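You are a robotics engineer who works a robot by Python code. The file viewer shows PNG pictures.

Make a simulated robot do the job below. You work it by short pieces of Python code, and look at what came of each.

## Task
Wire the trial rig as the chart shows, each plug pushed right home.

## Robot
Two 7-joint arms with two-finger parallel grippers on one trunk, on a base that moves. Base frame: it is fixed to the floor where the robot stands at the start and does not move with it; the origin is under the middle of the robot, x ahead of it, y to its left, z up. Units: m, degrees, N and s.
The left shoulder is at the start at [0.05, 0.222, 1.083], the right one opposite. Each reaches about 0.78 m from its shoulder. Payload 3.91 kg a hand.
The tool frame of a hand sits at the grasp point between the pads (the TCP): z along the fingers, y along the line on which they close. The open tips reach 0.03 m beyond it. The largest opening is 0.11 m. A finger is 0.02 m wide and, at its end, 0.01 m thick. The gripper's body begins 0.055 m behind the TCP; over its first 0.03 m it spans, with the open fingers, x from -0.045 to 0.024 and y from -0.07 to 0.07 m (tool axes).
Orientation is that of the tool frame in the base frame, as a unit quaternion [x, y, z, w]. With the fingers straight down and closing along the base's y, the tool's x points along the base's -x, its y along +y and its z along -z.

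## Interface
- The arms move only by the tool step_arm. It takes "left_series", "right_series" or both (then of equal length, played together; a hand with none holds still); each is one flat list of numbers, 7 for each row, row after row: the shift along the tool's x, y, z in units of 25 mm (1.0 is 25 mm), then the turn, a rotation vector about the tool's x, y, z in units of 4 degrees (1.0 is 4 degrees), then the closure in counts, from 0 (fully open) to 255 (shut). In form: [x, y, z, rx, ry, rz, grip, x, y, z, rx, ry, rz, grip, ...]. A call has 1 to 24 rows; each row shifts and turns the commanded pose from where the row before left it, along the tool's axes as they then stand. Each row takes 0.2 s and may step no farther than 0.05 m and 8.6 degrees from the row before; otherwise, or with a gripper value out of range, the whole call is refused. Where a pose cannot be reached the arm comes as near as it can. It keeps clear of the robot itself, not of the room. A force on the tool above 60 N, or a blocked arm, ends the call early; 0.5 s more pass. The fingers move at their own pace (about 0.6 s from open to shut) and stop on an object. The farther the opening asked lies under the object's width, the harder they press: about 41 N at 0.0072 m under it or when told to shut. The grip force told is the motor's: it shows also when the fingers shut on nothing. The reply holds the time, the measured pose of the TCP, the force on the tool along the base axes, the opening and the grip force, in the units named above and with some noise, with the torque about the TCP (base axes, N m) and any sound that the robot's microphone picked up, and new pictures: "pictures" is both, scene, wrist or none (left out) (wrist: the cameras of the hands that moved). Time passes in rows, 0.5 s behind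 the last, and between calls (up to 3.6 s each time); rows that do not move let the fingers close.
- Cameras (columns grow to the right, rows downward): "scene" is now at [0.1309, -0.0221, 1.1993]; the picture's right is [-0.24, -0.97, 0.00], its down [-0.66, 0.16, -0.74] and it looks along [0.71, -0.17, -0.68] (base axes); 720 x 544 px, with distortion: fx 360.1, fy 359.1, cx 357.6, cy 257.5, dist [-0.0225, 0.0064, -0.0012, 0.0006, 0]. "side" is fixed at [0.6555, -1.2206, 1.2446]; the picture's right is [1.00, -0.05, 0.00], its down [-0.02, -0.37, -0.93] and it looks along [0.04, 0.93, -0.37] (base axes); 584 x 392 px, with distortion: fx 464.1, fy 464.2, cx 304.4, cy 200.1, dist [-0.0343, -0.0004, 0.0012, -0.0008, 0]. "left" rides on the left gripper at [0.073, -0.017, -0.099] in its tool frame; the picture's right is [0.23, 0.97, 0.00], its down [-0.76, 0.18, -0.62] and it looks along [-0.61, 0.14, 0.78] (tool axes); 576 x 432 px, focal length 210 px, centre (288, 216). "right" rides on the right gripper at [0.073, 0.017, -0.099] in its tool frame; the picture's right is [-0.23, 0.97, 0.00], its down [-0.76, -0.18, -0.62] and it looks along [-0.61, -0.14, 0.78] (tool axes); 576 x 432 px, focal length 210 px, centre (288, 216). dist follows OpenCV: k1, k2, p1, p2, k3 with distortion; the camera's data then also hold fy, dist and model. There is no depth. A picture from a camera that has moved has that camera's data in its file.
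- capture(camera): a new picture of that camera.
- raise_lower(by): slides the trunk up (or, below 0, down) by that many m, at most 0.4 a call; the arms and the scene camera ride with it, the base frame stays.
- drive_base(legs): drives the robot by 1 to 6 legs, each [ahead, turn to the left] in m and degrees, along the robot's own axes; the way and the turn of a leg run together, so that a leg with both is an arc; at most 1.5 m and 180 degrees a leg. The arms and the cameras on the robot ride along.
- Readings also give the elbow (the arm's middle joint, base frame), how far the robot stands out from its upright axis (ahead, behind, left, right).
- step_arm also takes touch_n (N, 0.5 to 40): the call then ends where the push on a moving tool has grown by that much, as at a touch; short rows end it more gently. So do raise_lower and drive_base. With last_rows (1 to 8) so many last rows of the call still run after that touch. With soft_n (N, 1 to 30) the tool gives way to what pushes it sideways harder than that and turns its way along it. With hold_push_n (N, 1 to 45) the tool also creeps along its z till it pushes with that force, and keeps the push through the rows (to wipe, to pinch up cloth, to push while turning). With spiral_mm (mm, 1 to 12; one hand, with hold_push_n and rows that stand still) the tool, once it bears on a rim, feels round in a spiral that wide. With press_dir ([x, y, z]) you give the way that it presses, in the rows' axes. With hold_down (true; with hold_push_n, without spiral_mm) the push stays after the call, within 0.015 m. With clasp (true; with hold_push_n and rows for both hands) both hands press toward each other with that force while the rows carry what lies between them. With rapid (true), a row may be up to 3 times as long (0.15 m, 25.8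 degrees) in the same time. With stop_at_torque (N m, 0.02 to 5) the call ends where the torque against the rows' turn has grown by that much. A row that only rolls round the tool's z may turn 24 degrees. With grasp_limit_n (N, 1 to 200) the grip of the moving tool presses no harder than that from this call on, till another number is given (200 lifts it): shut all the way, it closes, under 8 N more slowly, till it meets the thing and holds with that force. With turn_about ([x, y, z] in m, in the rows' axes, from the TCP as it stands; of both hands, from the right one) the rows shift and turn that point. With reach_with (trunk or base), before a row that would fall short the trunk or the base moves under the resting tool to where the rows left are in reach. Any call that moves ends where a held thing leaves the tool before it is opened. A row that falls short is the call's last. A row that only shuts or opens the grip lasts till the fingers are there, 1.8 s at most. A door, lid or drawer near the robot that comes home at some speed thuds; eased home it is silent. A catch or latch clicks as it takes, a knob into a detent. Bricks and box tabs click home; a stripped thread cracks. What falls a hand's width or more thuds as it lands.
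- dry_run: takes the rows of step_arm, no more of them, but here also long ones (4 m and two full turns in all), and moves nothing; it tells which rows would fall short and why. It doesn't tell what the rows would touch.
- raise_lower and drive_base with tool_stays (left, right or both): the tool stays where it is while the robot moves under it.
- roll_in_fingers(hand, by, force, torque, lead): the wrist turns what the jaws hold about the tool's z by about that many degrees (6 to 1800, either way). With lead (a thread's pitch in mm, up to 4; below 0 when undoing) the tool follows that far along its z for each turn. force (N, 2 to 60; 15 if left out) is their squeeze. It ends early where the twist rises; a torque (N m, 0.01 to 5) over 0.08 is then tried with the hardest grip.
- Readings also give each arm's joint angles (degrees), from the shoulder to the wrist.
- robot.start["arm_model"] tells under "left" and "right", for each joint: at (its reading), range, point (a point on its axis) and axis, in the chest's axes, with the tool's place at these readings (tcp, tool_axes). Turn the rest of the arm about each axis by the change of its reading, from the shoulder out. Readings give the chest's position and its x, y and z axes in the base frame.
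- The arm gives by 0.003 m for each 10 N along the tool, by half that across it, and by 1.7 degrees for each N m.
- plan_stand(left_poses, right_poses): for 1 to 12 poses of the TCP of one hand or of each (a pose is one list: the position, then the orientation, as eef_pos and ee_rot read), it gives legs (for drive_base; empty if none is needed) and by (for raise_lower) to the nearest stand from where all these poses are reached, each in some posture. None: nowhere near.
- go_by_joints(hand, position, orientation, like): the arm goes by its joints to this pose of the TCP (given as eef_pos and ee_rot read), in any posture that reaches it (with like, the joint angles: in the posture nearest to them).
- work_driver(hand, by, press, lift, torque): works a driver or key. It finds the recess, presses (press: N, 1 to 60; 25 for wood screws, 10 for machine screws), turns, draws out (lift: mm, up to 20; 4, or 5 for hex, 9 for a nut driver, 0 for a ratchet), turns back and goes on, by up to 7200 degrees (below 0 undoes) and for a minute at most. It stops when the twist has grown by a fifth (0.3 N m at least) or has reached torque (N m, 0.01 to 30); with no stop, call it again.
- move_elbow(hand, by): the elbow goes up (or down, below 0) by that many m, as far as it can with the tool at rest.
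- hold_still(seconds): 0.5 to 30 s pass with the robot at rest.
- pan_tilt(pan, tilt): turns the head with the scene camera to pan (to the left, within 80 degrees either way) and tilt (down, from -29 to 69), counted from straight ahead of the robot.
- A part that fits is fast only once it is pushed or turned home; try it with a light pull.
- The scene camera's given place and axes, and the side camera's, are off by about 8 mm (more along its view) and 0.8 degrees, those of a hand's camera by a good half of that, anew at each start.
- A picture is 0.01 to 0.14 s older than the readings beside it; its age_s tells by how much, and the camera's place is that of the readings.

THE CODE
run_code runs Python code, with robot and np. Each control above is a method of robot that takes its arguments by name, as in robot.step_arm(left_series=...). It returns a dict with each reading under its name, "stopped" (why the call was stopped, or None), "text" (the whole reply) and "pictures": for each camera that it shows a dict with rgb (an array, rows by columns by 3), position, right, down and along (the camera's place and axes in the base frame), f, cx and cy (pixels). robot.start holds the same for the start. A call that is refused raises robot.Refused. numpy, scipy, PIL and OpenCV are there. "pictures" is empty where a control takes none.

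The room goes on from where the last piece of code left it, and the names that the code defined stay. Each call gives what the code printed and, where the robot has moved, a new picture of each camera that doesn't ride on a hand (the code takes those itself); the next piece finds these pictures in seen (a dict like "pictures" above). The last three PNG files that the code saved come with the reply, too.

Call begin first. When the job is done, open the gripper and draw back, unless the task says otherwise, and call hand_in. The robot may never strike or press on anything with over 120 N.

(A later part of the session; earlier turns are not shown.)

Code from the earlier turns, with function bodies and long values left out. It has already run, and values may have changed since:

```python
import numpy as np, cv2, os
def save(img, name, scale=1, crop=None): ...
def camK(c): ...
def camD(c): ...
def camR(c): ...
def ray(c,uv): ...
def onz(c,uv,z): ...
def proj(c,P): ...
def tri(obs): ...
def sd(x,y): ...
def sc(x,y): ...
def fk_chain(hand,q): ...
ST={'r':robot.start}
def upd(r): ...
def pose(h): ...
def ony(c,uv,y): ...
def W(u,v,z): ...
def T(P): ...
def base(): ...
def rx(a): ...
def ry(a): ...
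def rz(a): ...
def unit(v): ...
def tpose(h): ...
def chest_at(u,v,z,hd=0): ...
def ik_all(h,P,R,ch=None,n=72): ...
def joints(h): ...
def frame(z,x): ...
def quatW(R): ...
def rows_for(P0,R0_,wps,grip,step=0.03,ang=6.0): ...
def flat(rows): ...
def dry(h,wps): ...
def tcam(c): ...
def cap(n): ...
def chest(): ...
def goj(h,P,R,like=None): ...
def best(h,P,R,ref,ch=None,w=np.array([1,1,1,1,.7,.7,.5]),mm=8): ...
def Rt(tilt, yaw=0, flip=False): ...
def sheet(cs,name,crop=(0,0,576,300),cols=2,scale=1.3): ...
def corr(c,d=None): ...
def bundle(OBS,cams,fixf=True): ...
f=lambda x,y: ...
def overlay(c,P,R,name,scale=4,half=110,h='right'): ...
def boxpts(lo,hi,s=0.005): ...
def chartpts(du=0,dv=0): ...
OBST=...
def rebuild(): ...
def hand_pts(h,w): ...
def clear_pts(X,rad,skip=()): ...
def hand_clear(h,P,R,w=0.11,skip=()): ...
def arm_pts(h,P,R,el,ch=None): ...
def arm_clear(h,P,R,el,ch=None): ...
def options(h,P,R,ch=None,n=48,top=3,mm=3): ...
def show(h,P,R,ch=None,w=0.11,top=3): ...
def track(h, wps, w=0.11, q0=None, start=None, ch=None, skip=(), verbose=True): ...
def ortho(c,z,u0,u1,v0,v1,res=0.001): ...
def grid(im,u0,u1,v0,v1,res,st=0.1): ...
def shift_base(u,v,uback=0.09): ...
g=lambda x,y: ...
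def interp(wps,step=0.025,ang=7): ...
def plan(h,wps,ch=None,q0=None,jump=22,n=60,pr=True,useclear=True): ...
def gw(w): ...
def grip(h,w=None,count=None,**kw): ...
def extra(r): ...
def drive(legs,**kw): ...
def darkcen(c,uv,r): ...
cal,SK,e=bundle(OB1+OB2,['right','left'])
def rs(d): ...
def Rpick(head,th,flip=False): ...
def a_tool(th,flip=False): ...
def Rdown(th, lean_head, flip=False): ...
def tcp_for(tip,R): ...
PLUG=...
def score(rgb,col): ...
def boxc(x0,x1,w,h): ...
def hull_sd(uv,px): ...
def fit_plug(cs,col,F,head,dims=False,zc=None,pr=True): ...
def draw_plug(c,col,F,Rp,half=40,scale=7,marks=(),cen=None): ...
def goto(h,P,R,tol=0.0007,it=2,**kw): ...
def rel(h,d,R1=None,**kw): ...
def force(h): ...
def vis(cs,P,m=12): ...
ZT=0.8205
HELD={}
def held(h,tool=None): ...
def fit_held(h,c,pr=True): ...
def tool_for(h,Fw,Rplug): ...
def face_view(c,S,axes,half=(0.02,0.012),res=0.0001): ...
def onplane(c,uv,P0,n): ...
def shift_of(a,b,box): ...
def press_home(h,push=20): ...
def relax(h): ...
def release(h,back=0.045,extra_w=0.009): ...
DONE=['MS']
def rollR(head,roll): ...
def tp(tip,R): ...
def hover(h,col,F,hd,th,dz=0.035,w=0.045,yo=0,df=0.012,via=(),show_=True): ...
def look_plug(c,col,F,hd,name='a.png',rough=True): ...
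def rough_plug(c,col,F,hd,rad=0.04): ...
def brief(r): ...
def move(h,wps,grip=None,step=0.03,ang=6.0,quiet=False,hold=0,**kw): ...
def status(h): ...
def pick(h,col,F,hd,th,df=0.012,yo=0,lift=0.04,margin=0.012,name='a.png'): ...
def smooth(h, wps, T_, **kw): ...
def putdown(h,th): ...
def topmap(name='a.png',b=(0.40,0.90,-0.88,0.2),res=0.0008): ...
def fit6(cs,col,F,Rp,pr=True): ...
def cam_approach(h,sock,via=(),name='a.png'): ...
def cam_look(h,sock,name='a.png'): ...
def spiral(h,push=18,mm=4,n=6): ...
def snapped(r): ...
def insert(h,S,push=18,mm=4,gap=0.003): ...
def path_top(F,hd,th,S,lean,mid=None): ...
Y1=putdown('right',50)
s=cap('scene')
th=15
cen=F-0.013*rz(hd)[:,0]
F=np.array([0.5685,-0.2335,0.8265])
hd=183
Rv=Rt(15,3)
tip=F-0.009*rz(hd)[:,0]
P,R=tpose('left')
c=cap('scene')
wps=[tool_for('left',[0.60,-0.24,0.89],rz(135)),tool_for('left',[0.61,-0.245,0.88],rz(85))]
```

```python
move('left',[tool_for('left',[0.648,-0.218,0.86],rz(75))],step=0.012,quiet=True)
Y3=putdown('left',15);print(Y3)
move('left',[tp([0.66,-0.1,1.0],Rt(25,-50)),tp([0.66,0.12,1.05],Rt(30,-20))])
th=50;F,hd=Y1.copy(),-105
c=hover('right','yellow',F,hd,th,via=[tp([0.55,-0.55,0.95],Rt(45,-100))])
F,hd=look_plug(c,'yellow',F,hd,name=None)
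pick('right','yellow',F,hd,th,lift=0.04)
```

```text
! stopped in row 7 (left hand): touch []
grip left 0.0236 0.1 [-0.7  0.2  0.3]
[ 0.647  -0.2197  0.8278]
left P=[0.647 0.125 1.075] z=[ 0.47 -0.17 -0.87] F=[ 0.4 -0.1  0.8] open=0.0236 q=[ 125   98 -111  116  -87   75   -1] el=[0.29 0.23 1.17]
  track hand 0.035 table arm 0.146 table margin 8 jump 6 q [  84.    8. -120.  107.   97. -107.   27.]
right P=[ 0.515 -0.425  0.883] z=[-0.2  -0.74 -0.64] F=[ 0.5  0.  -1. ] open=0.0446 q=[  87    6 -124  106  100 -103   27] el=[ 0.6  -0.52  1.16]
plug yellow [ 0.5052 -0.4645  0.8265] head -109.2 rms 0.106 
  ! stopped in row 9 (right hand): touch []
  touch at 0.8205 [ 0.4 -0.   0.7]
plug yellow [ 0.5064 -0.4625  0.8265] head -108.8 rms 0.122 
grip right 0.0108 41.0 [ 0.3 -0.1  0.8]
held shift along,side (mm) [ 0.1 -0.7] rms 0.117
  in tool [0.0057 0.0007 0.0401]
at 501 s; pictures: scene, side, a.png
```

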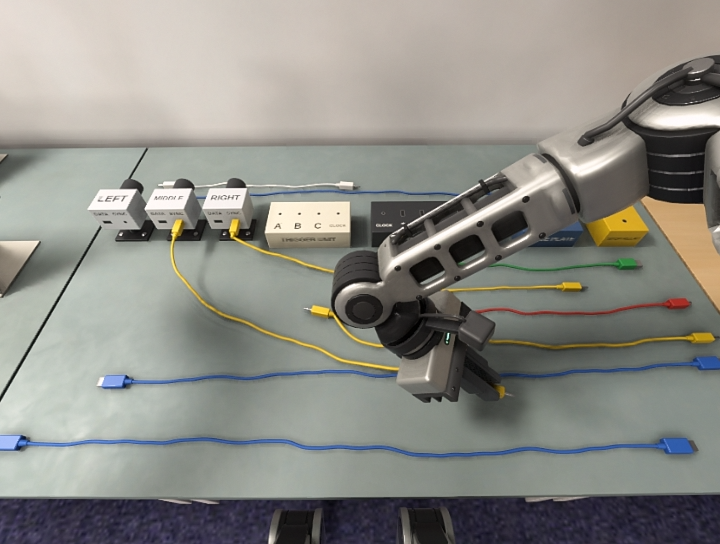

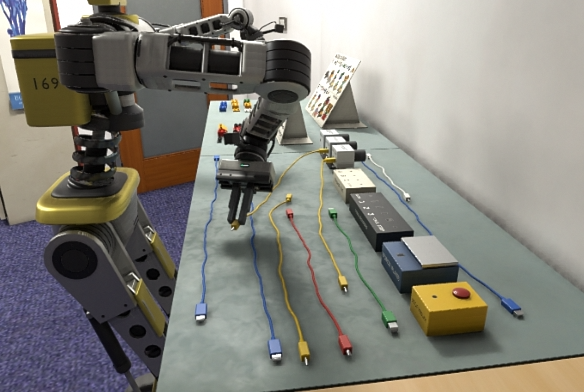

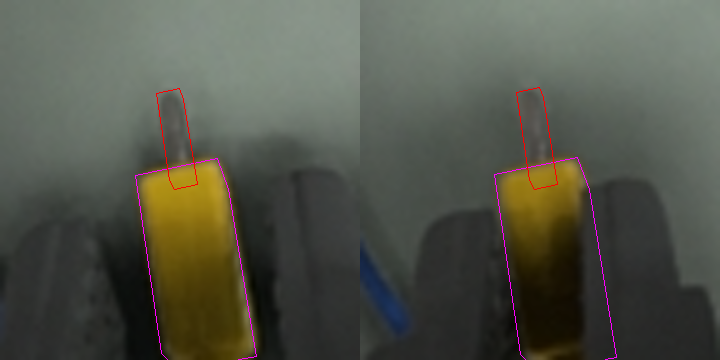

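```python
def Rpd(lean): return rz(lean+180)@ry(90)
def top_look(h,sock,name='a.png'):
    H=HELD[h];col=H['col'];tl=PLUG[col]['tl'];S=SK[sock].copy()
    c=cap(h);H['F']=fit_held(h,c);Fw,Rw=held(h);tip=Fw+Rw[:,0]*tl;print('nominal',S,'tip',tip,'axis',Rw[:,0].round(3))
    if name: save(draw_plug(c,col,Fw,Rw,42,7,marks=[S],cen=Fw+Rw[:,0]*0.01),name)
    return c
def top_approach(h,sock,lean,via=(),name='a.png',gap=0.008):
    H=HELD[h];col=H['col'];tl=PLUG[col]['tl'];S=SK[sock].copy()
    wps=list(via)+[tool_for(h,S+[0,0,tl+0.06],Rpd(lean)),tool_for(h,S+[0,0,tl+gap],Rpd(lean))]
    tr=track(h,wps,w=PLUG[col]['W']);t_=dry(h,wps);print(t_);assert tr is not None and tr[0][0]>0.005 and t_.startswith('every')
    r=move(h,wps[:-1],step=0.02,ang=5,quiet=True)
    move(h,wps[-1:],step=0.01,hold=2)
    return top_look(h,sock,name)
via=[tool_for('right',[0.56,-0.44,0.98],rz(-105)@ry(25)),tool_for('right',[0.74,-0.36,1.03],Rpd(70))]
c=top_approach('right','A',65,via)
```

```text
track hand 0.026 trig arm 0.179 table margin 11 jump 5 q [ 64.   2. -70.  61.  67. -54. -15.]
every row is in reach
right P=[ 0.811 -0.172  0.918] z=[ 0.27  0.58 -0.77] F=[-0.7  0.1  0.3] open=0.0108 q=[ 76   4 -93  60  87 -40 -11] el=[ 0.59 -0.51  1.12]
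held shift along,side (mm) [-1.4  2. ] rms 0.169
nominal [ 0.8205 -0.1536  0.8622] tip [ 0.8215 -0.1535  0.8712] axis [-0.    -0.002 -1.   ]
at 510 s; pictures: scene, side, a.png
```

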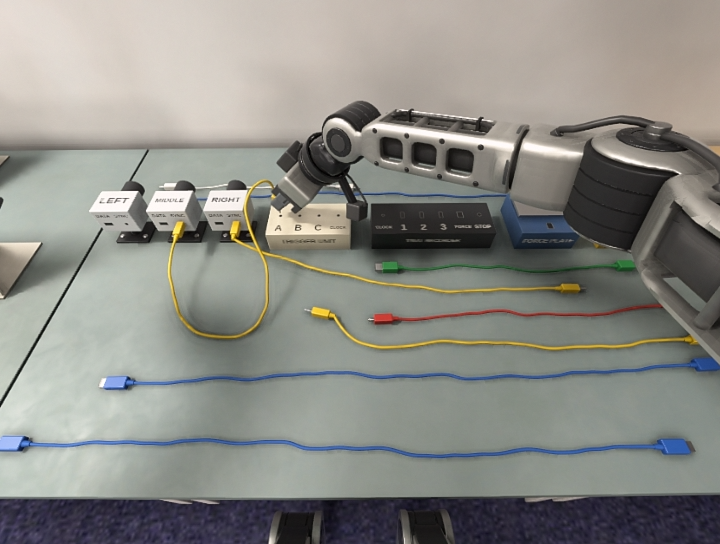

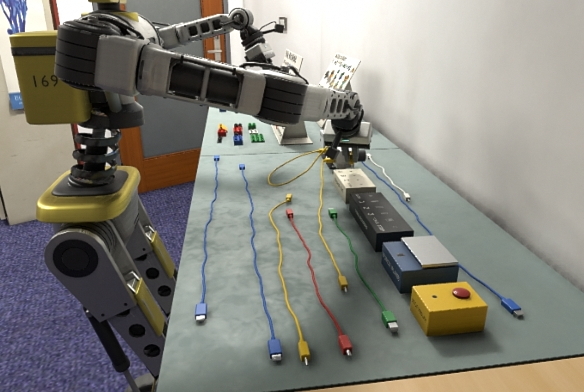

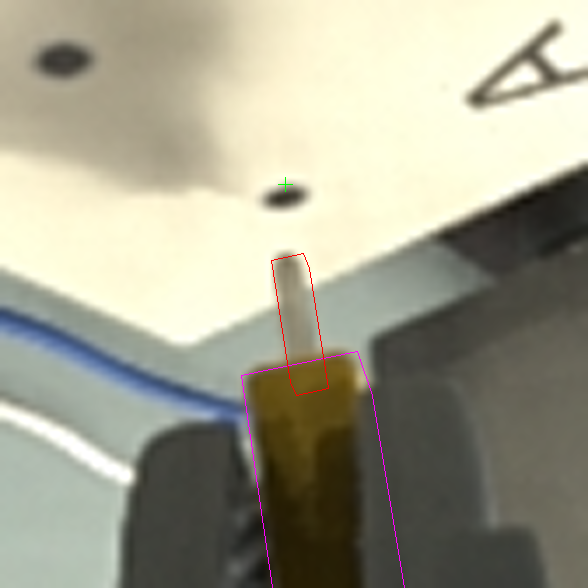

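```python
def ray_near(c,uv,S):
    o,d=ray(corr(c),uv);return o+d*((S-o)@d)
def sock_seen(c,S,r=6,off=(0,0)):
    uv=darkcen(c,proj(corr(c),S)[0]+off,r);Sv=ray_near(c,uv,S);print('seen',Sv,'d',((Sv-S)*1000).round(1));return Sv
Sv=sock_seen(c,SK['A'])
r=insert('right',Sv)
if snapped(r):
    release('right');DONE.append('A')
c=cap('right');save(c,'a.png',3,(170,40,410,240))
```

```text
seen [ 0.8211 -0.1532  0.8633] d [0.6 0.4 1.1]
spiral ('stopped in row 6 (right hand): it sank and bears again, or is held from two sides', ['the right tool went since the first touch: [-0.0004, -0.0013, -0.007]', 'heard: snap']) | face [ 0.8213 -0.1559  0.8657] F [-1.9 -0.3  1.9] open 0.0108
  body face short of the socket face by 2.4 mm
grip right 0.0206 0.0 [0.1 0.4 0.1]
at 520 s; pictures: scene, side, a.png
```

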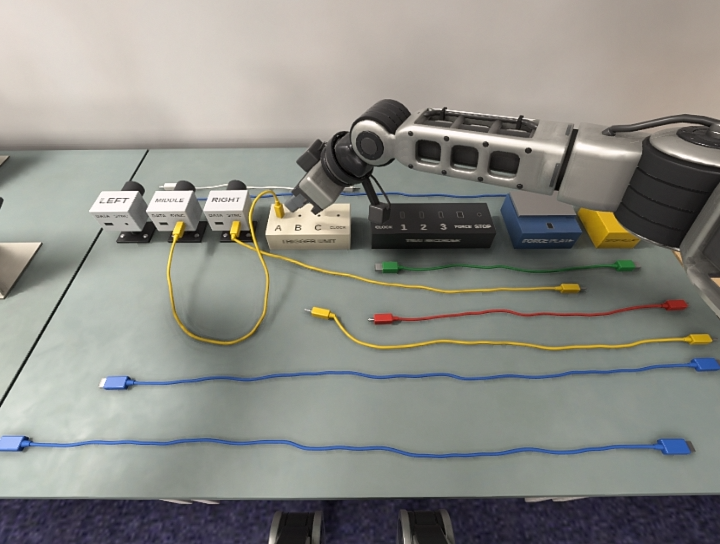

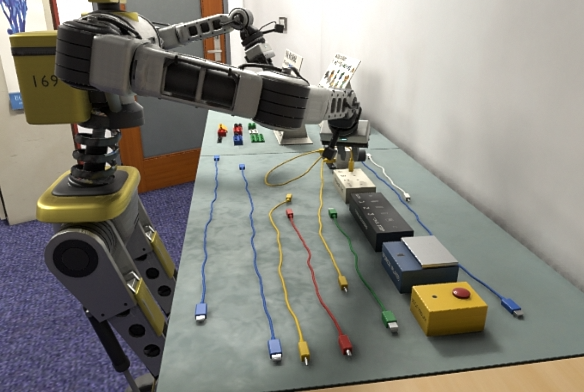

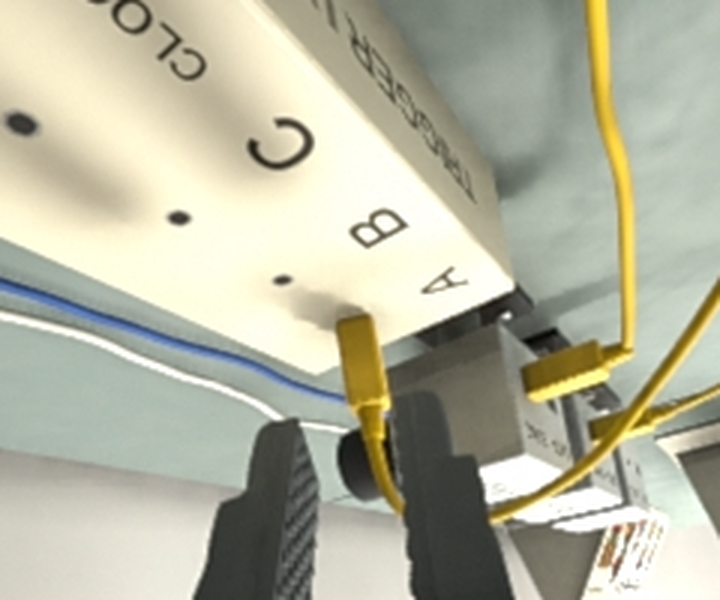

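```python
def add_plug_obst(sock,col):
    S=SK[sock]
    if S[2]>0.868: OBST['p'+sock]=boxpts(S+[-0.04,-PLUG[col]['W']/2,-0.006],S+[0,PLUG[col]['W']/2,0.006],0.004)
    else: OBST['p'+sock]=boxpts(S+[-PLUG[col]['W']/2,-PLUG[col]['H']/2,0],S+[PLUG[col]['W']/2,PLUG[col]['H']/2,0.04],0.004)
    rebuild()
for k in DONE: add_plug_obst(k,'yellow')
P,R=tpose('right')
move('right',[(P-0.05*R[:,2],None),tp([0.74,-0.45,1.0],Rdown(50,75))],quiet=True)
s=cap('scene');F,hd=rough_plug(s,'yellow',onz(corr(s),(580,288),0.83),-90);print(F,hd)
th=50
c=hover('right','yellow',F,hd,th,via=[tp([0.68,-0.60,0.95],Rt(45,-90))])
F,hd=look_plug(c,'yellow',F,hd,name=None)
pick('right','yellow',F,hd,th,lift=0.04)
```

```text
[ 0.6814 -0.64    0.8265] -86.61124348758972
  track hand 0.035 table arm 0.146 table margin 7 jump 5 q [  84.   36. -119.   97.   58. -104.  -25.]
right P=[ 0.679 -0.607  0.881] z=[ 0.05 -0.76 -0.65] F=[ 1.  -0.4 -0.2] open=0.0444 q=[  89   35 -125   98   62 -100  -22] el=[ 0.55 -0.67  1.18]
plug yellow [ 0.683  -0.6451  0.8265] head -91.5 rms 0.102 
  ! stopped in row 8 (right hand): touch []
  touch at 0.8221 [-0.1 -1.2  0.3]
plug yellow [ 0.6843 -0.6458  0.8265] head -92.5 rms 0.148 
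grip right 0.011 40.6 [ 0.3 -0.6 -0.9]
held shift along,side (mm) [ 0.3 -1.1] rms 0.109
  in tool [0.0047 0.0011 0.0421]
at 535 s; pictures: scene, side, a.png
```

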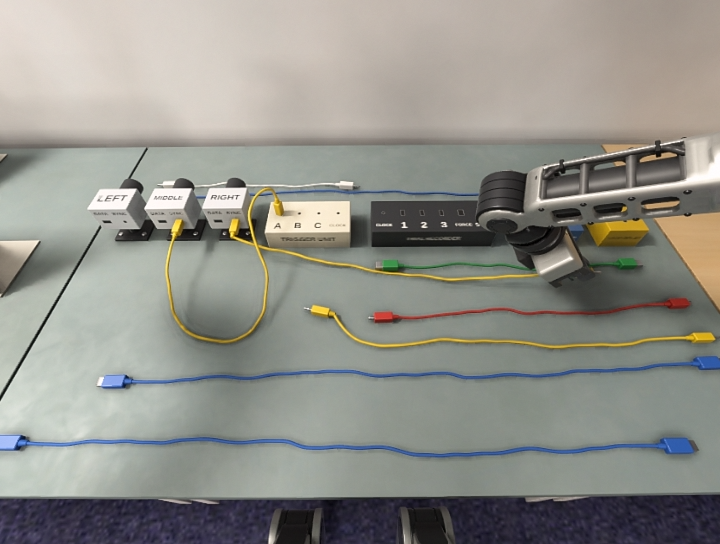

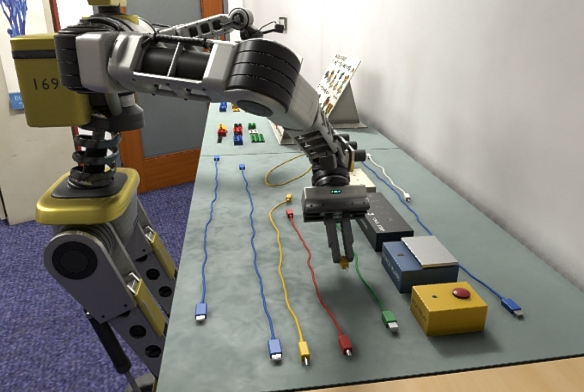

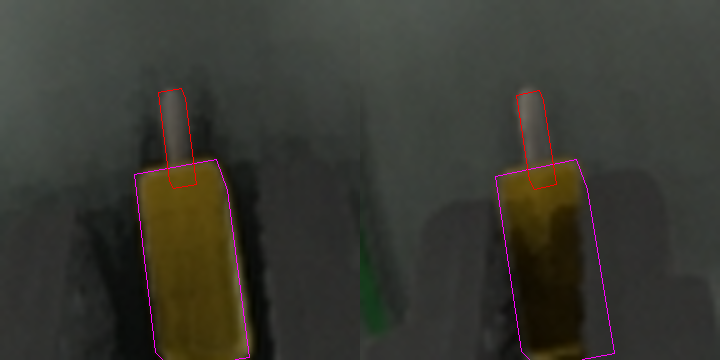

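```python
def fix_n(h):
    H=HELD[h];n=H['R'][:,2];want=np.array([-0.01,0,0.03])@n+PLUG[H['col']]['H']/2-0.0012
    camp=np.array([0.073,0.017 if h=='right' else -0.017,-0.099]);d=unit(H['F']-camp);k=(want-H['F']@n)/(d@n)
    H['F']=H['F']+0.7*k*d;print('  n fix mm',round(k*1000,1))
fix_n('right')
wps=[tool_for('right',[0.70,-0.58,0.94],rz(-90)@ry(30)),tool_for('right',[0.73,-0.54,0.95],Rpd(75))]
track('right',wps,w=0.012);move('right',wps,step=0.02)
s=cap('scene');F,hd=rough_plug(s,'yellow',Y3,75);print(F,hd)
th=35
Pq,Rq=tp([0.65,-0.08,1.0],Rt(25,40))
b=best('left',Pq,Rq,[95,40,-115,115,65,-90,-45]);print(b)
o=plan('left',[(Pq,Rq),tp(F+[0,0,0.04],Rt(th,hd)),tp(F,Rt(th,hd)),tp([0.62,-0.1,0.98],Rt(th,60)),tp([0.72,0.1,0.9],Rt(th,0)),tp([0.78,0.105,0.875],Rt(th,0))])
goj('left',Pq,Rq,o[1][0] if o[1][0][5]<0 else b[0])
c=hover('left','yellow',F,hd,th)
F,hd=look_plug(c,'yellow',F,hd)
```

```text
n fix mm -1.4
  track hand 0.054 table arm 0.179 table margin 13 jump 7 q [ 85.  69. -94.  94. 123. -58. -63.]
right P=[ 0.725 -0.562  0.984] z=[ 0.17  0.62 -0.77] F=[-1.  -0.2  0. ] open=0.011 q=[ 81  69 -89  94 121 -59 -61] el=[ 0.42 -0.78  1.17]
[ 0.6443 -0.2209  0.8265] 72.2134039378966
(array([ 107.1573,   46.9897, -105.8719,  129.4957,   75.5981,  -93.2133,  -58.5385]), array([0.5109, 0.137 , 1.2458]), np.float64(14.504301426000126))
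  plan cost 30.2 margin 10 arm (0.14821344974357809, 'table') start [ 124.   41. -125.  129.   81.  -80.  -56.] end [  81.   72. -104.   98.   59.  -39. -137.]
goj None [] left P=[ 0.639 -0.089  1.027] z=[ 0.32  0.27 -0.91] F=[0.3 0.4 0.4] open=0.0236 q=[ 122   42 -123  130   81  -81  -56] el=[0.5  0.12 1.3 ]
  track hand 0.035 table arm 0.183 table margin 14 jump 7 q [ 100.   -9. -130.   91.   93.  -83.  -12.]
left P=[ 0.635 -0.249  0.887] z=[ 0.17  0.55 -0.82] F=[-0.3  0.4  0.4] open=0.0445 q=[  93   -4 -122   91   85  -92  -12] el=[ 0.6  -0.11  1.19]
plug yellow [ 0.6464 -0.2182  0.8265] head 75.6 rms 0.107
at 546 s; pictures: scene, side, a.png
```

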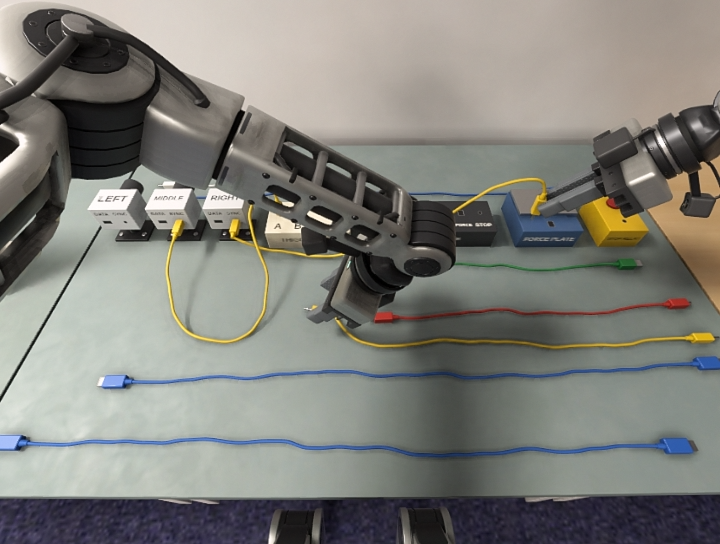

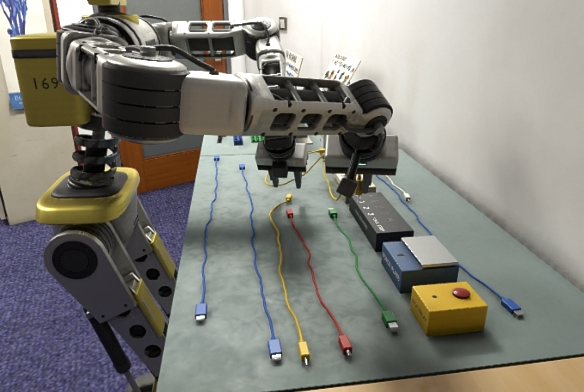

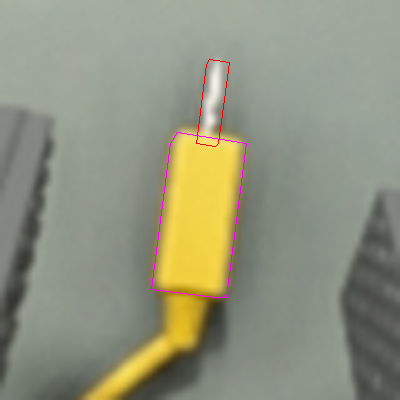

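```python
pick('left','yellow',F,hd,th,name=None);fix_n('left')
via=[tool_for('left',[0.60,-0.17,0.94],rz(70)),tool_for('left',[0.60,0.02,0.96],rz(45)),tool_for('left',[0.68,0.105,0.93],rz(10))]
Sz=cam_approach('left','LS',via)
```

```text
! stopped in row 10 (left hand): touch []
  touch at 0.8201 [-0.5 -0.1  0.4]
plug yellow [ 0.6457 -0.2199  0.8265] head 75.0 rms 0.121 
grip left 0.011 41.0 [ 0.3 -0.1 -0.4]
held shift along,side (mm) [2.4 0.4] rms 0.111
  in tool [ 0.0125 -0.0004  0.0388]
  n fix mm 0.9
  unreachable at [ 0.5784 -0.023   0.9832]
Traceback (most recent call last):
  File "code81", line 4, in <module>
    Sz=cam_approach('left','LS',via)
  File "code67", line 8, in cam_approach
    tr=track(h,wps,w=PLUG[col]['W']);assert tr is not None and tr[0][0]>0.005
                                            ^^^^^^^^^^^^^^^^^^^^^^^^^^^^^^^^^
AssertionError
at 555 s; pictures: scene, side
```

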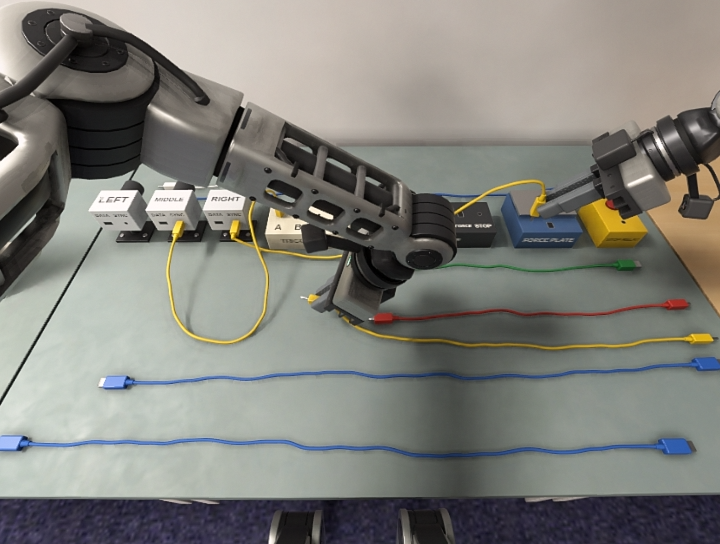

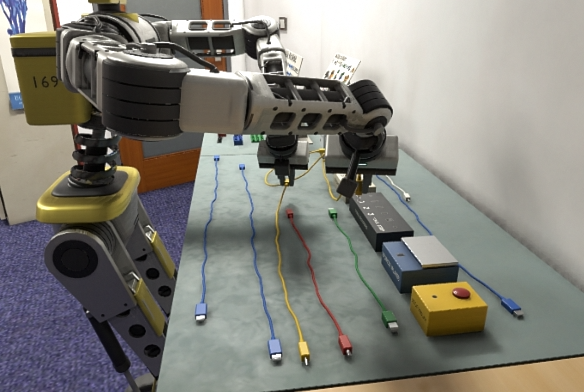

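```python
via=[tool_for('left',[0.625,-0.15,0.925],rz(72)),tool_for('left',[0.66,0.03,0.935],rz(55)),tool_for('left',[0.715,0.105,0.915],rz(15))]
Sz=cam_approach('left','LS',via)
```

```text
track hand 0.026 camL arm 0.196 table margin 0 jump 11 q [ 108.   71. -139.  103.   55.  -30. -125.]
left P=[0.738 0.107 0.9  ] z=[ 0.58  0.   -0.82] F=[ 0.3 -1.1 -0.2] open=0.0107 q=[ 100   75 -126  105   57  -36 -132] el=[0.39 0.22 1.18]
held shift along,side (mm) [-1.   0.7] rms 0.122
socket [0.7934 0.1065 0.8735] nominal [0.7943 0.1052 0.8735] tip [0.7839 0.1085 0.8751] axis [1.    0.    0.004]
at 562 s; pictures: scene, side, a.png
```

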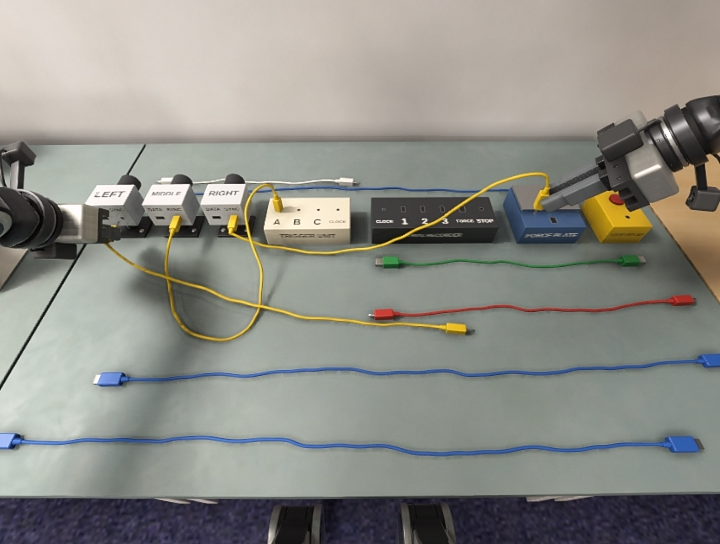

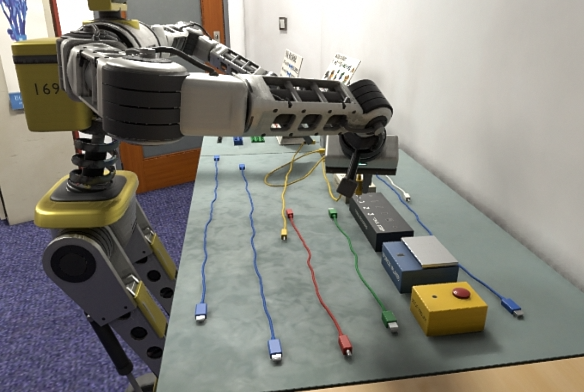

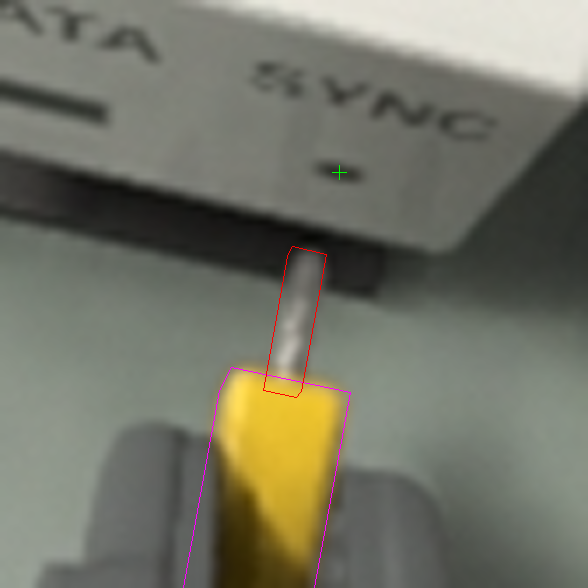

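```python
r=insert('left',Sz)
assert snapped(r)
release('left');DONE.append('LS');add_plug_obst('LS','yellow')
c=cap('left');save(c,'b.png',3,(190,40,390,220))
move('left',[tp([0.70,0.12,1.04],Rt(30,10))],grip=gw(0.045))
via=[tool_for('right',[0.76,-0.36,1.02],Rpd(75))]
c=top_approach('right','B',70,via)
```

```text
spiral ('stopped in row 6 (left hand): it sank and bears again, or is held from two sides', ['the left tool went since the first touch: [0.0132, 0.0022, 0.0028]', 'heard: snap']) | face [0.7925 0.107  0.8748] F [-6.3 -0.8  1.6] open 0.0107
  body face short of the socket face by 0.9 mm
grip left 0.0207 0.0 [-0.1 -0.8  0.8]
left P=[0.684 0.118 1.067] z=[ 0.49  0.09 -0.87] F=[-0.3  1.4  0.8] open=0.0443 q=[ 120   88 -111  118   76  -74 -138] el=[0.33 0.23 1.19]
  track hand 0.020 pA arm 0.194 table margin 32 jump 4 q [ 68.   9. -76.  64.  81. -52. -23.]
every row is in reach
right P=[ 0.814 -0.209  0.919] z=[ 0.22  0.6  -0.77] F=[-0.1  0.4 -0.4] open=0.0109 q=[ 79   9 -98  62 102 -39 -25] el=[ 0.59 -0.54  1.13]
held shift along,side (mm) [-0.8  0.3] rms 0.198
nominal [ 0.8204 -0.1877  0.8625] tip [ 0.8208 -0.1877  0.8711] axis [-0.003 -0.    -1.   ]
at 580 s; pictures: scene, side, b.png, a.png
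```

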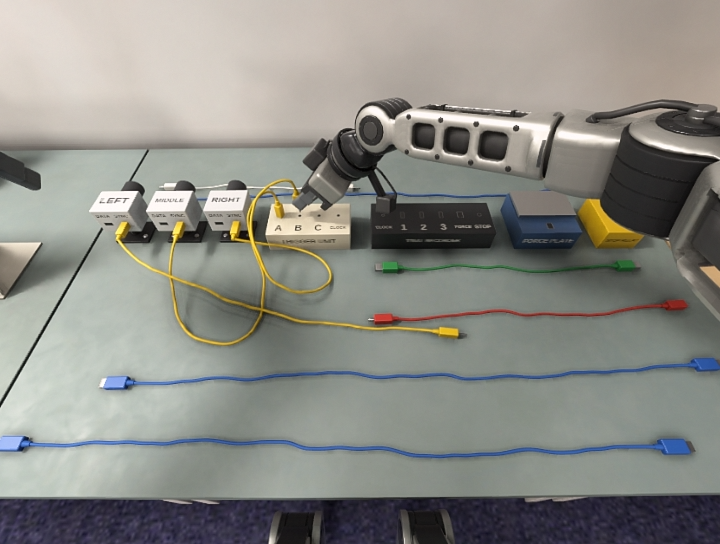

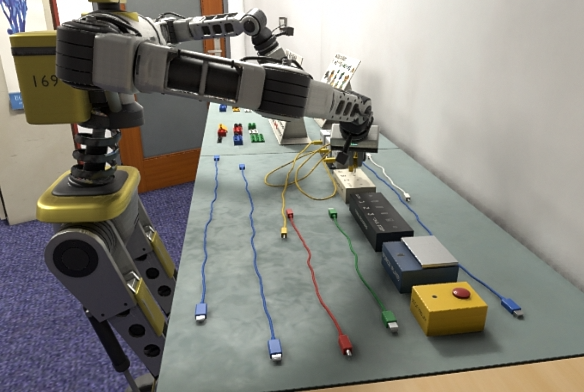

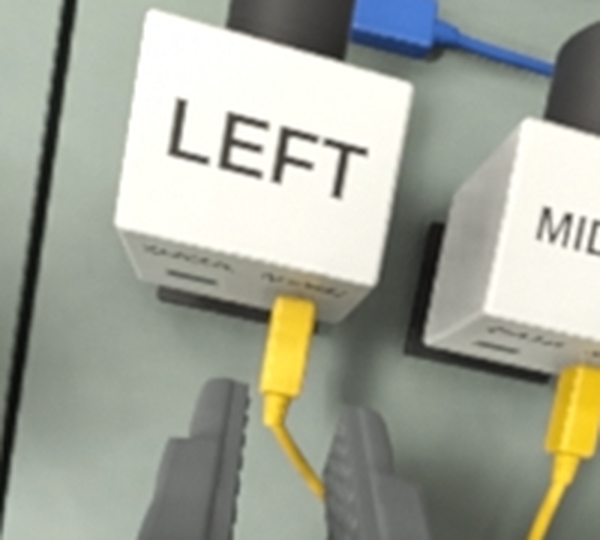

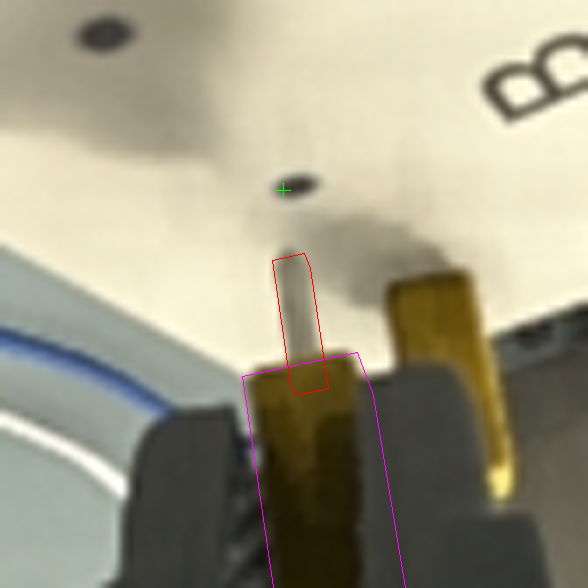

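```python
Sv=sock_seen(c,SK['B'],off=(1.5,-0.5))
r=insert('right',Sv)
assert snapped(r)
release('right');DONE.append('B');add_plug_obst('B','yellow')
c=cap('right');save(c,'b.png',3,(190,60,390,220))
P,R=tpose('right')
move('right',[(P-0.05*R[:,2],None),tp([0.74,-0.45,1.0],Rdown(50,75))],quiet=True)
s=cap('scene');F,hd=rough_plug(s,'yellow',onz(corr(s),(459,333),0.83),-95);print(F,hd)
c=hover('right','yellow',F,hd,50,via=[tp([0.62,-0.47,0.95],Rt(40,-90))])
F,hd=look_plug(c,'yellow',F,hd)
```

```text
seen [ 0.8189 -0.1867  0.8629] d [-1.5  1.   0.4]
spiral ('stopped in row 6 (right hand): it sank and bears again, or is held from two sides', ['the right tool went since the first touch: [0.0001, -0.0006, -0.0141]', 'heard: snap']) | face [ 0.8198 -0.1874  0.8634] F [-2.4 -0.5  2.2] open 0.0109
  body face short of the socket face by 0.6 mm
grip right 0.0206 0.1 [0.2 1.1 0.8]
[ 0.6043 -0.4304  0.8265] -95.63504423464457
  track hand 0.035 table arm 0.146 table margin 10 jump 5 q [  90.   -3. -128.   87.   97. -102.    4.]
right P=[ 0.607 -0.394  0.882] z=[-0.07 -0.76 -0.64] F=[ 0.8  0.4 -1. ] open=0.045 q=[  88   -2 -124   87   93 -106    4] el=[ 0.6  -0.49  1.17]
plug yellow [ 0.6066 -0.4329  0.8265] head -98.9 rms 0.111
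at 595 s; pictures: scene, side, b.png, a.png
```

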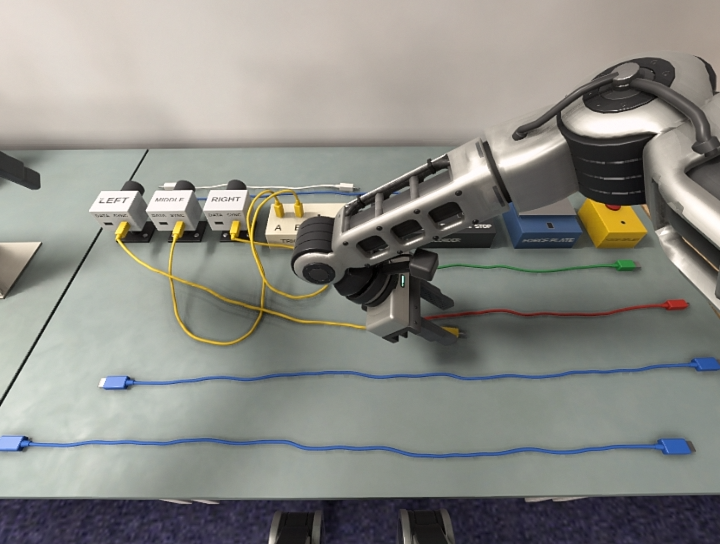

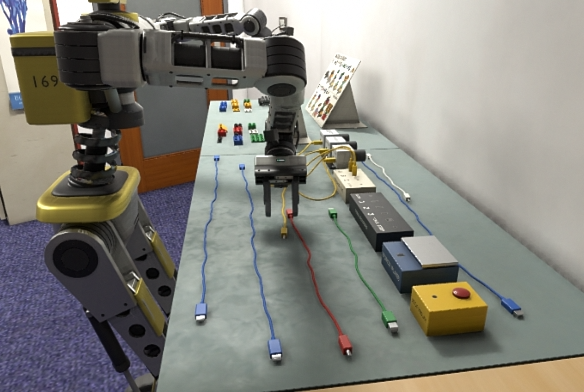

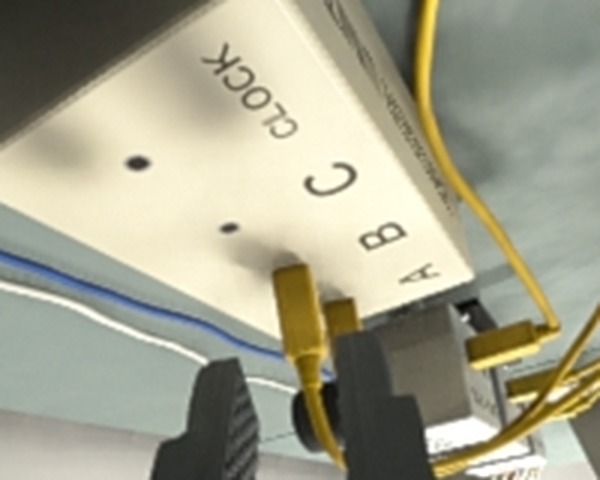

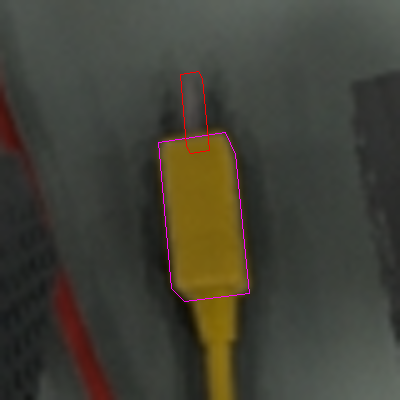

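```python
pick('right','yellow',F,hd,50,name=None,margin=0.010);fix_n('right')
via=[tool_for('right',[0.62,-0.39,0.93],rz(-95)@ry(25)),tool_for('right',[0.70,-0.30,0.97],Rpd(75))]
c=top_approach('right','C',70,via)
```

```text
! stopped in row 9 (right hand): touch []
  touch at 0.8208 [ 0.3 -0.3  1.8]
plug yellow [ 0.607  -0.4343  0.8265] head -97.6 rms 0.119 
grip right 0.011 41.2 [-0.3 -0.3 -0.3]
held shift along,side (mm) [2.1 0. ] rms 0.103
  in tool [ 0.0072 -0.      0.0423]
  n fix mm 0.6
  track hand 0.020 pB arm 0.181 table margin 9 jump 6 q [ 70.  15. -80.  68.  86. -49. -24.]
every row is in reach
right P=[ 0.812 -0.241  0.92 ] z=[ 0.22  0.6  -0.77] F=[ 0.   0.3 -0.4] open=0.0108 q=[ 75  16 -89  68  93 -44 -24] el=[ 0.59 -0.57  1.11]
held shift along,side (mm) [-2.6 -6.7] rms 0.537
nominal [ 0.8202 -0.2216  0.8626] tip [ 0.8135 -0.2185  0.8717] axis [ 0.003 -0.005 -1.   ]
at 612 s; pictures: scene, side, a.png
```

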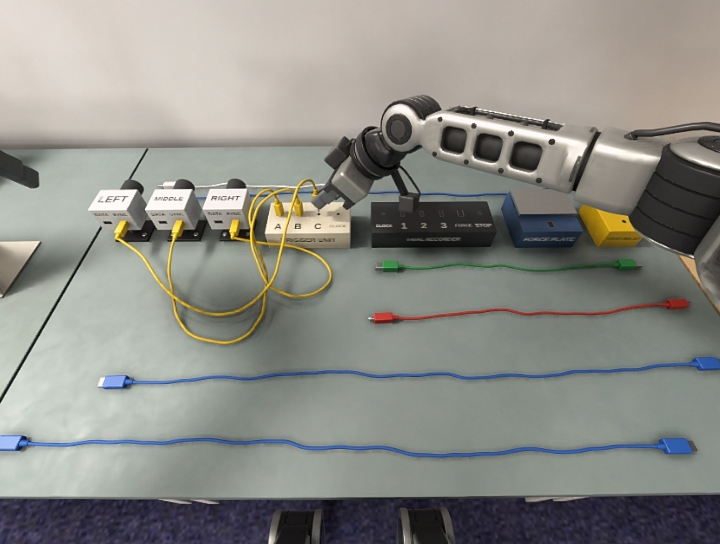

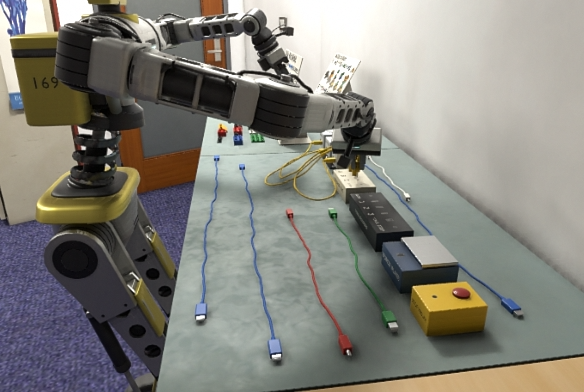

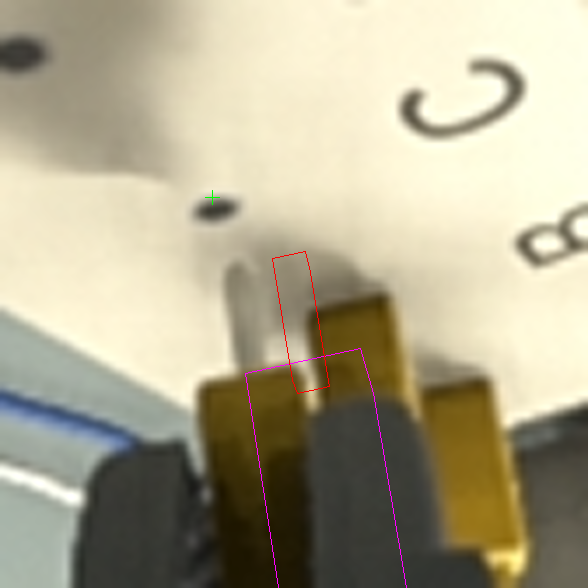

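```python
def crop_origin(c,cen,half):
    uv=proj(corr(c),cen)[0];return np.array([int(np.clip(uv[0]-half,0,576-2*half)),int(np.clip(uv[1]-half,0,432-2*half))])
def set_tip(h,c,xy,half=42,scale=7):
    H=HELD[h];Fw,Rw=held(h,c['tool']);uv=crop_origin(c,Fw+Rw[:,0]*0.01,half)+np.array(xy)/scale
    tip=Fw+Rw[:,0]*PLUG[H['col']]['tl'];d=ray_near(c,uv,tip)-tip;H['F']=H['F']+c['tool'][1].T@d;print('tip moved',(d*1000).round(1),'in tool',H['F'])
set_tip('right',c,(238,261))
Sv=sock_seen(c,SK['C'],off=(0.5,1.5))
r=insert('right',Sv)
assert snapped(r)
release('right');DONE.append('C');add_plug_obst('C','yellow')
c=cap('right');save(c,'b.png',3,(190,60,390,220))
P,R=tpose('right')
move('right',[(P-0.05*R[:,2],None),tp([0.74,-0.45,1.02],Rdown(50,75)),tp([0.68,-0.55,1.12],Rt(30,-20))])
```

```text
tip moved [ 4.8 -3.  -0.9] in tool [0.0069 0.0011 0.0406]
seen [ 0.8202 -0.2207  0.864 ] d [0.  1.  1.5]
spiral ('stopped in row 6 (right hand): it sank and bears again, or is held from two sides', ['the right tool went since the first touch: [-0.0019, -0.0021, -0.0141]', 'heard: snap']) | face [ 0.8191 -0.2225  0.8619] F [-1.1 -0.4  1.7] open 0.0108
  body face short of the socket face by -2.1 mm
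grip right 0.0209 0.1 [ 0.7 -0.5 -0.3]
right P=[ 0.666 -0.544  1.147] z=[ 0.47 -0.17 -0.87] F=[0.4 0.2 0. ] open=0.0209 q=[ 106   61  -81  126   80 -101  -99] el=[ 0.45 -0.76  1.24]
at 628 s; pictures: scene, side, b.png
```

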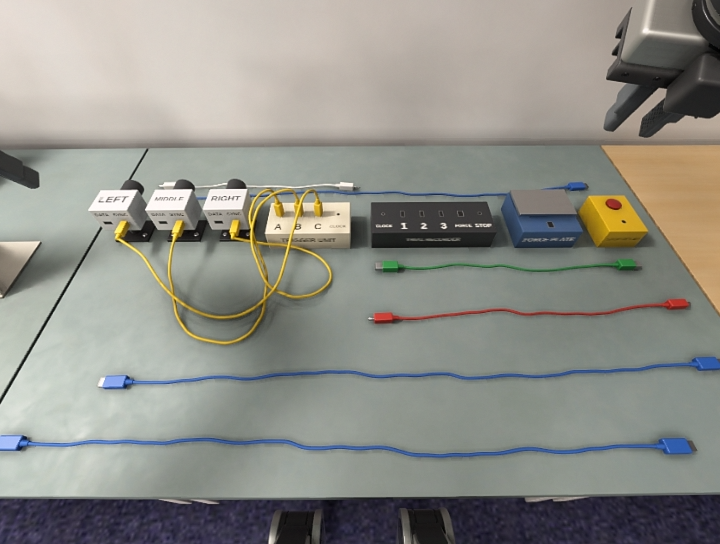

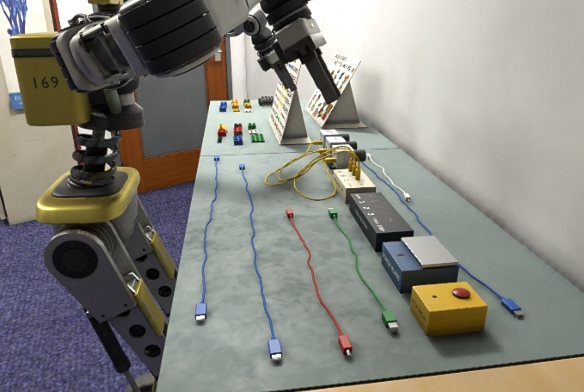

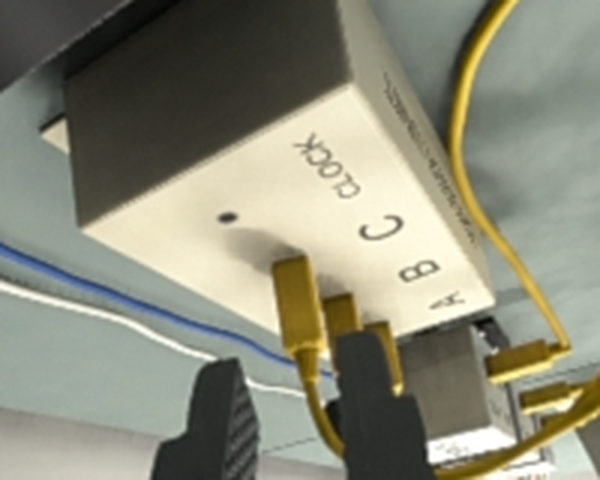

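```python
OBST['arcs']=boxpts([0.76,-0.225,0.87],[0.83,-0.10,0.955],0.01);rebuild()
move('right',[tp([0.60,-0.60,1.16],Rt(30,-20))],quiet=True)
Pq,Rq=tp([0.68,-0.05,1.12],Rt(30,-25))
b=best('left',Pq,Rq,[90,75,-70,115,-90,85,10]);print(b)
goj('left',Pq,Rq,b[0])
drive([[0.212-base()[0][0],0]])
drive([[0,-35]]);drive([[0,-65-base()[1]]])
r=upd(robot.raise_lower(by=1.14-chest()[0][2]));print(chest()[0])
r=upd(robot.pan_tilt(pan=60,tilt=40))
th=25;F,hd=np.array([0.943,-0.279,0.8265]),-90
o=plan('left',[tpose('left'),tp([0.90,-0.42,1.05],Rt(th,-80)),tp([0.943,-0.27,0.96],Rt(th,hd)),tp([0.943,-0.267,0.826],Rt(th,hd))],q0=joints('left'))
print(hand_clear('left',*tp([0.943,-0.267,0.826],Rt(th,hd)),w=0.03,skip=('table',)))
```

```text
(array([ 96.9496,  71.6031, -71.2022, 124.0063, -88.1173,  83.3088,  28.8859]), array([0.4122, 0.208 , 1.2089]), np.float64(19.99374348376837))
goj None [] left P=[ 0.666 -0.043  1.146] z=[ 0.45 -0.21 -0.87] F=[0.4 0.2 0.2] open=0.0443 q=[ 98  71 -72 124 -88  83  29] el=[0.41 0.21 1.21]
drive None [] (array([ 0.2136, -0.2898]), 0.20000000000000018) [0.449, 0.293, 0.564, 0.57]
drive None [] (array([ 0.2132, -0.2902]), -35.4) [0.449, 0.293, 0.564, 0.57]
drive None [] (array([ 0.2139, -0.2892]), -63.8) [0.449, 0.293, 0.565, 0.57]
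[ 0.2138 -0.2912  1.1411]
  plan cost 21.3 margin 19 arm (0.07618527558253627, 'arcs') start [ 97.  72. -72. 124. -88.  83.  28.] end [ 37.  98. -76.  61. -34.  54. -85.]
(0.03772693938690622, 'trig')
at 642 s; pictures: scene, side
```

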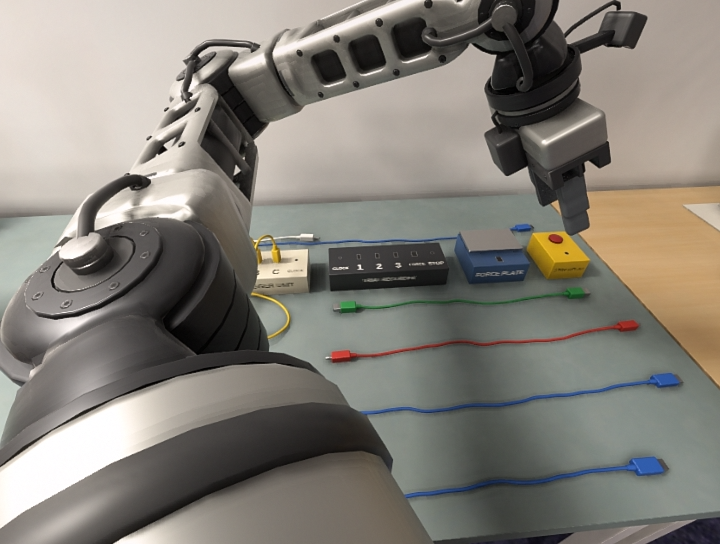

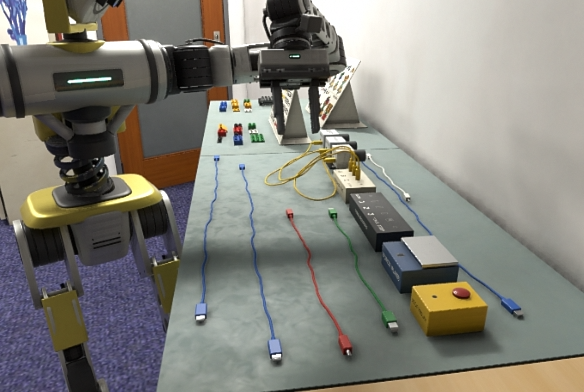

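```python
move('left',[tp([0.90,-0.42,1.05],Rt(th,-80)),tp([0.943,-0.28,0.96],Rt(th,hd))])
c=hover('left','white',F,hd,th)
F,hd=look_plug(c,'white',F,hd,rough=False)
print(arm_clear('left',*tpose('left'),T(ST['r']['left_elbow'])))
```

```text
left P=[ 0.944 -0.268  0.99 ] z=[-0.   -0.43 -0.9 ] F=[ 0.2 -0.6  0. ] open=0.0443 q=[ 83 103 -80  67 -68  82 -62] el=[ 0.68 -0.07  1.14]
  track hand 0.035 table arm 0.093 wall margin 37 jump 4 q [ 66. 101. -90.  64. -49.  62. -76.]
left P=[ 0.944 -0.256  0.886] z=[ 0.01 -0.42 -0.91] F=[-0.5 -0.3  0.2] open=0.0443 q=[ 78 101 -98  65 -54  64 -74] el=[ 0.69 -0.07  1.14]
plug white [ 0.9345 -0.2813  0.8265] head -98.5 rms 0.184 
(0.09142446592114958, 'arcs')
at 647 s; pictures: scene, side, a.png
```

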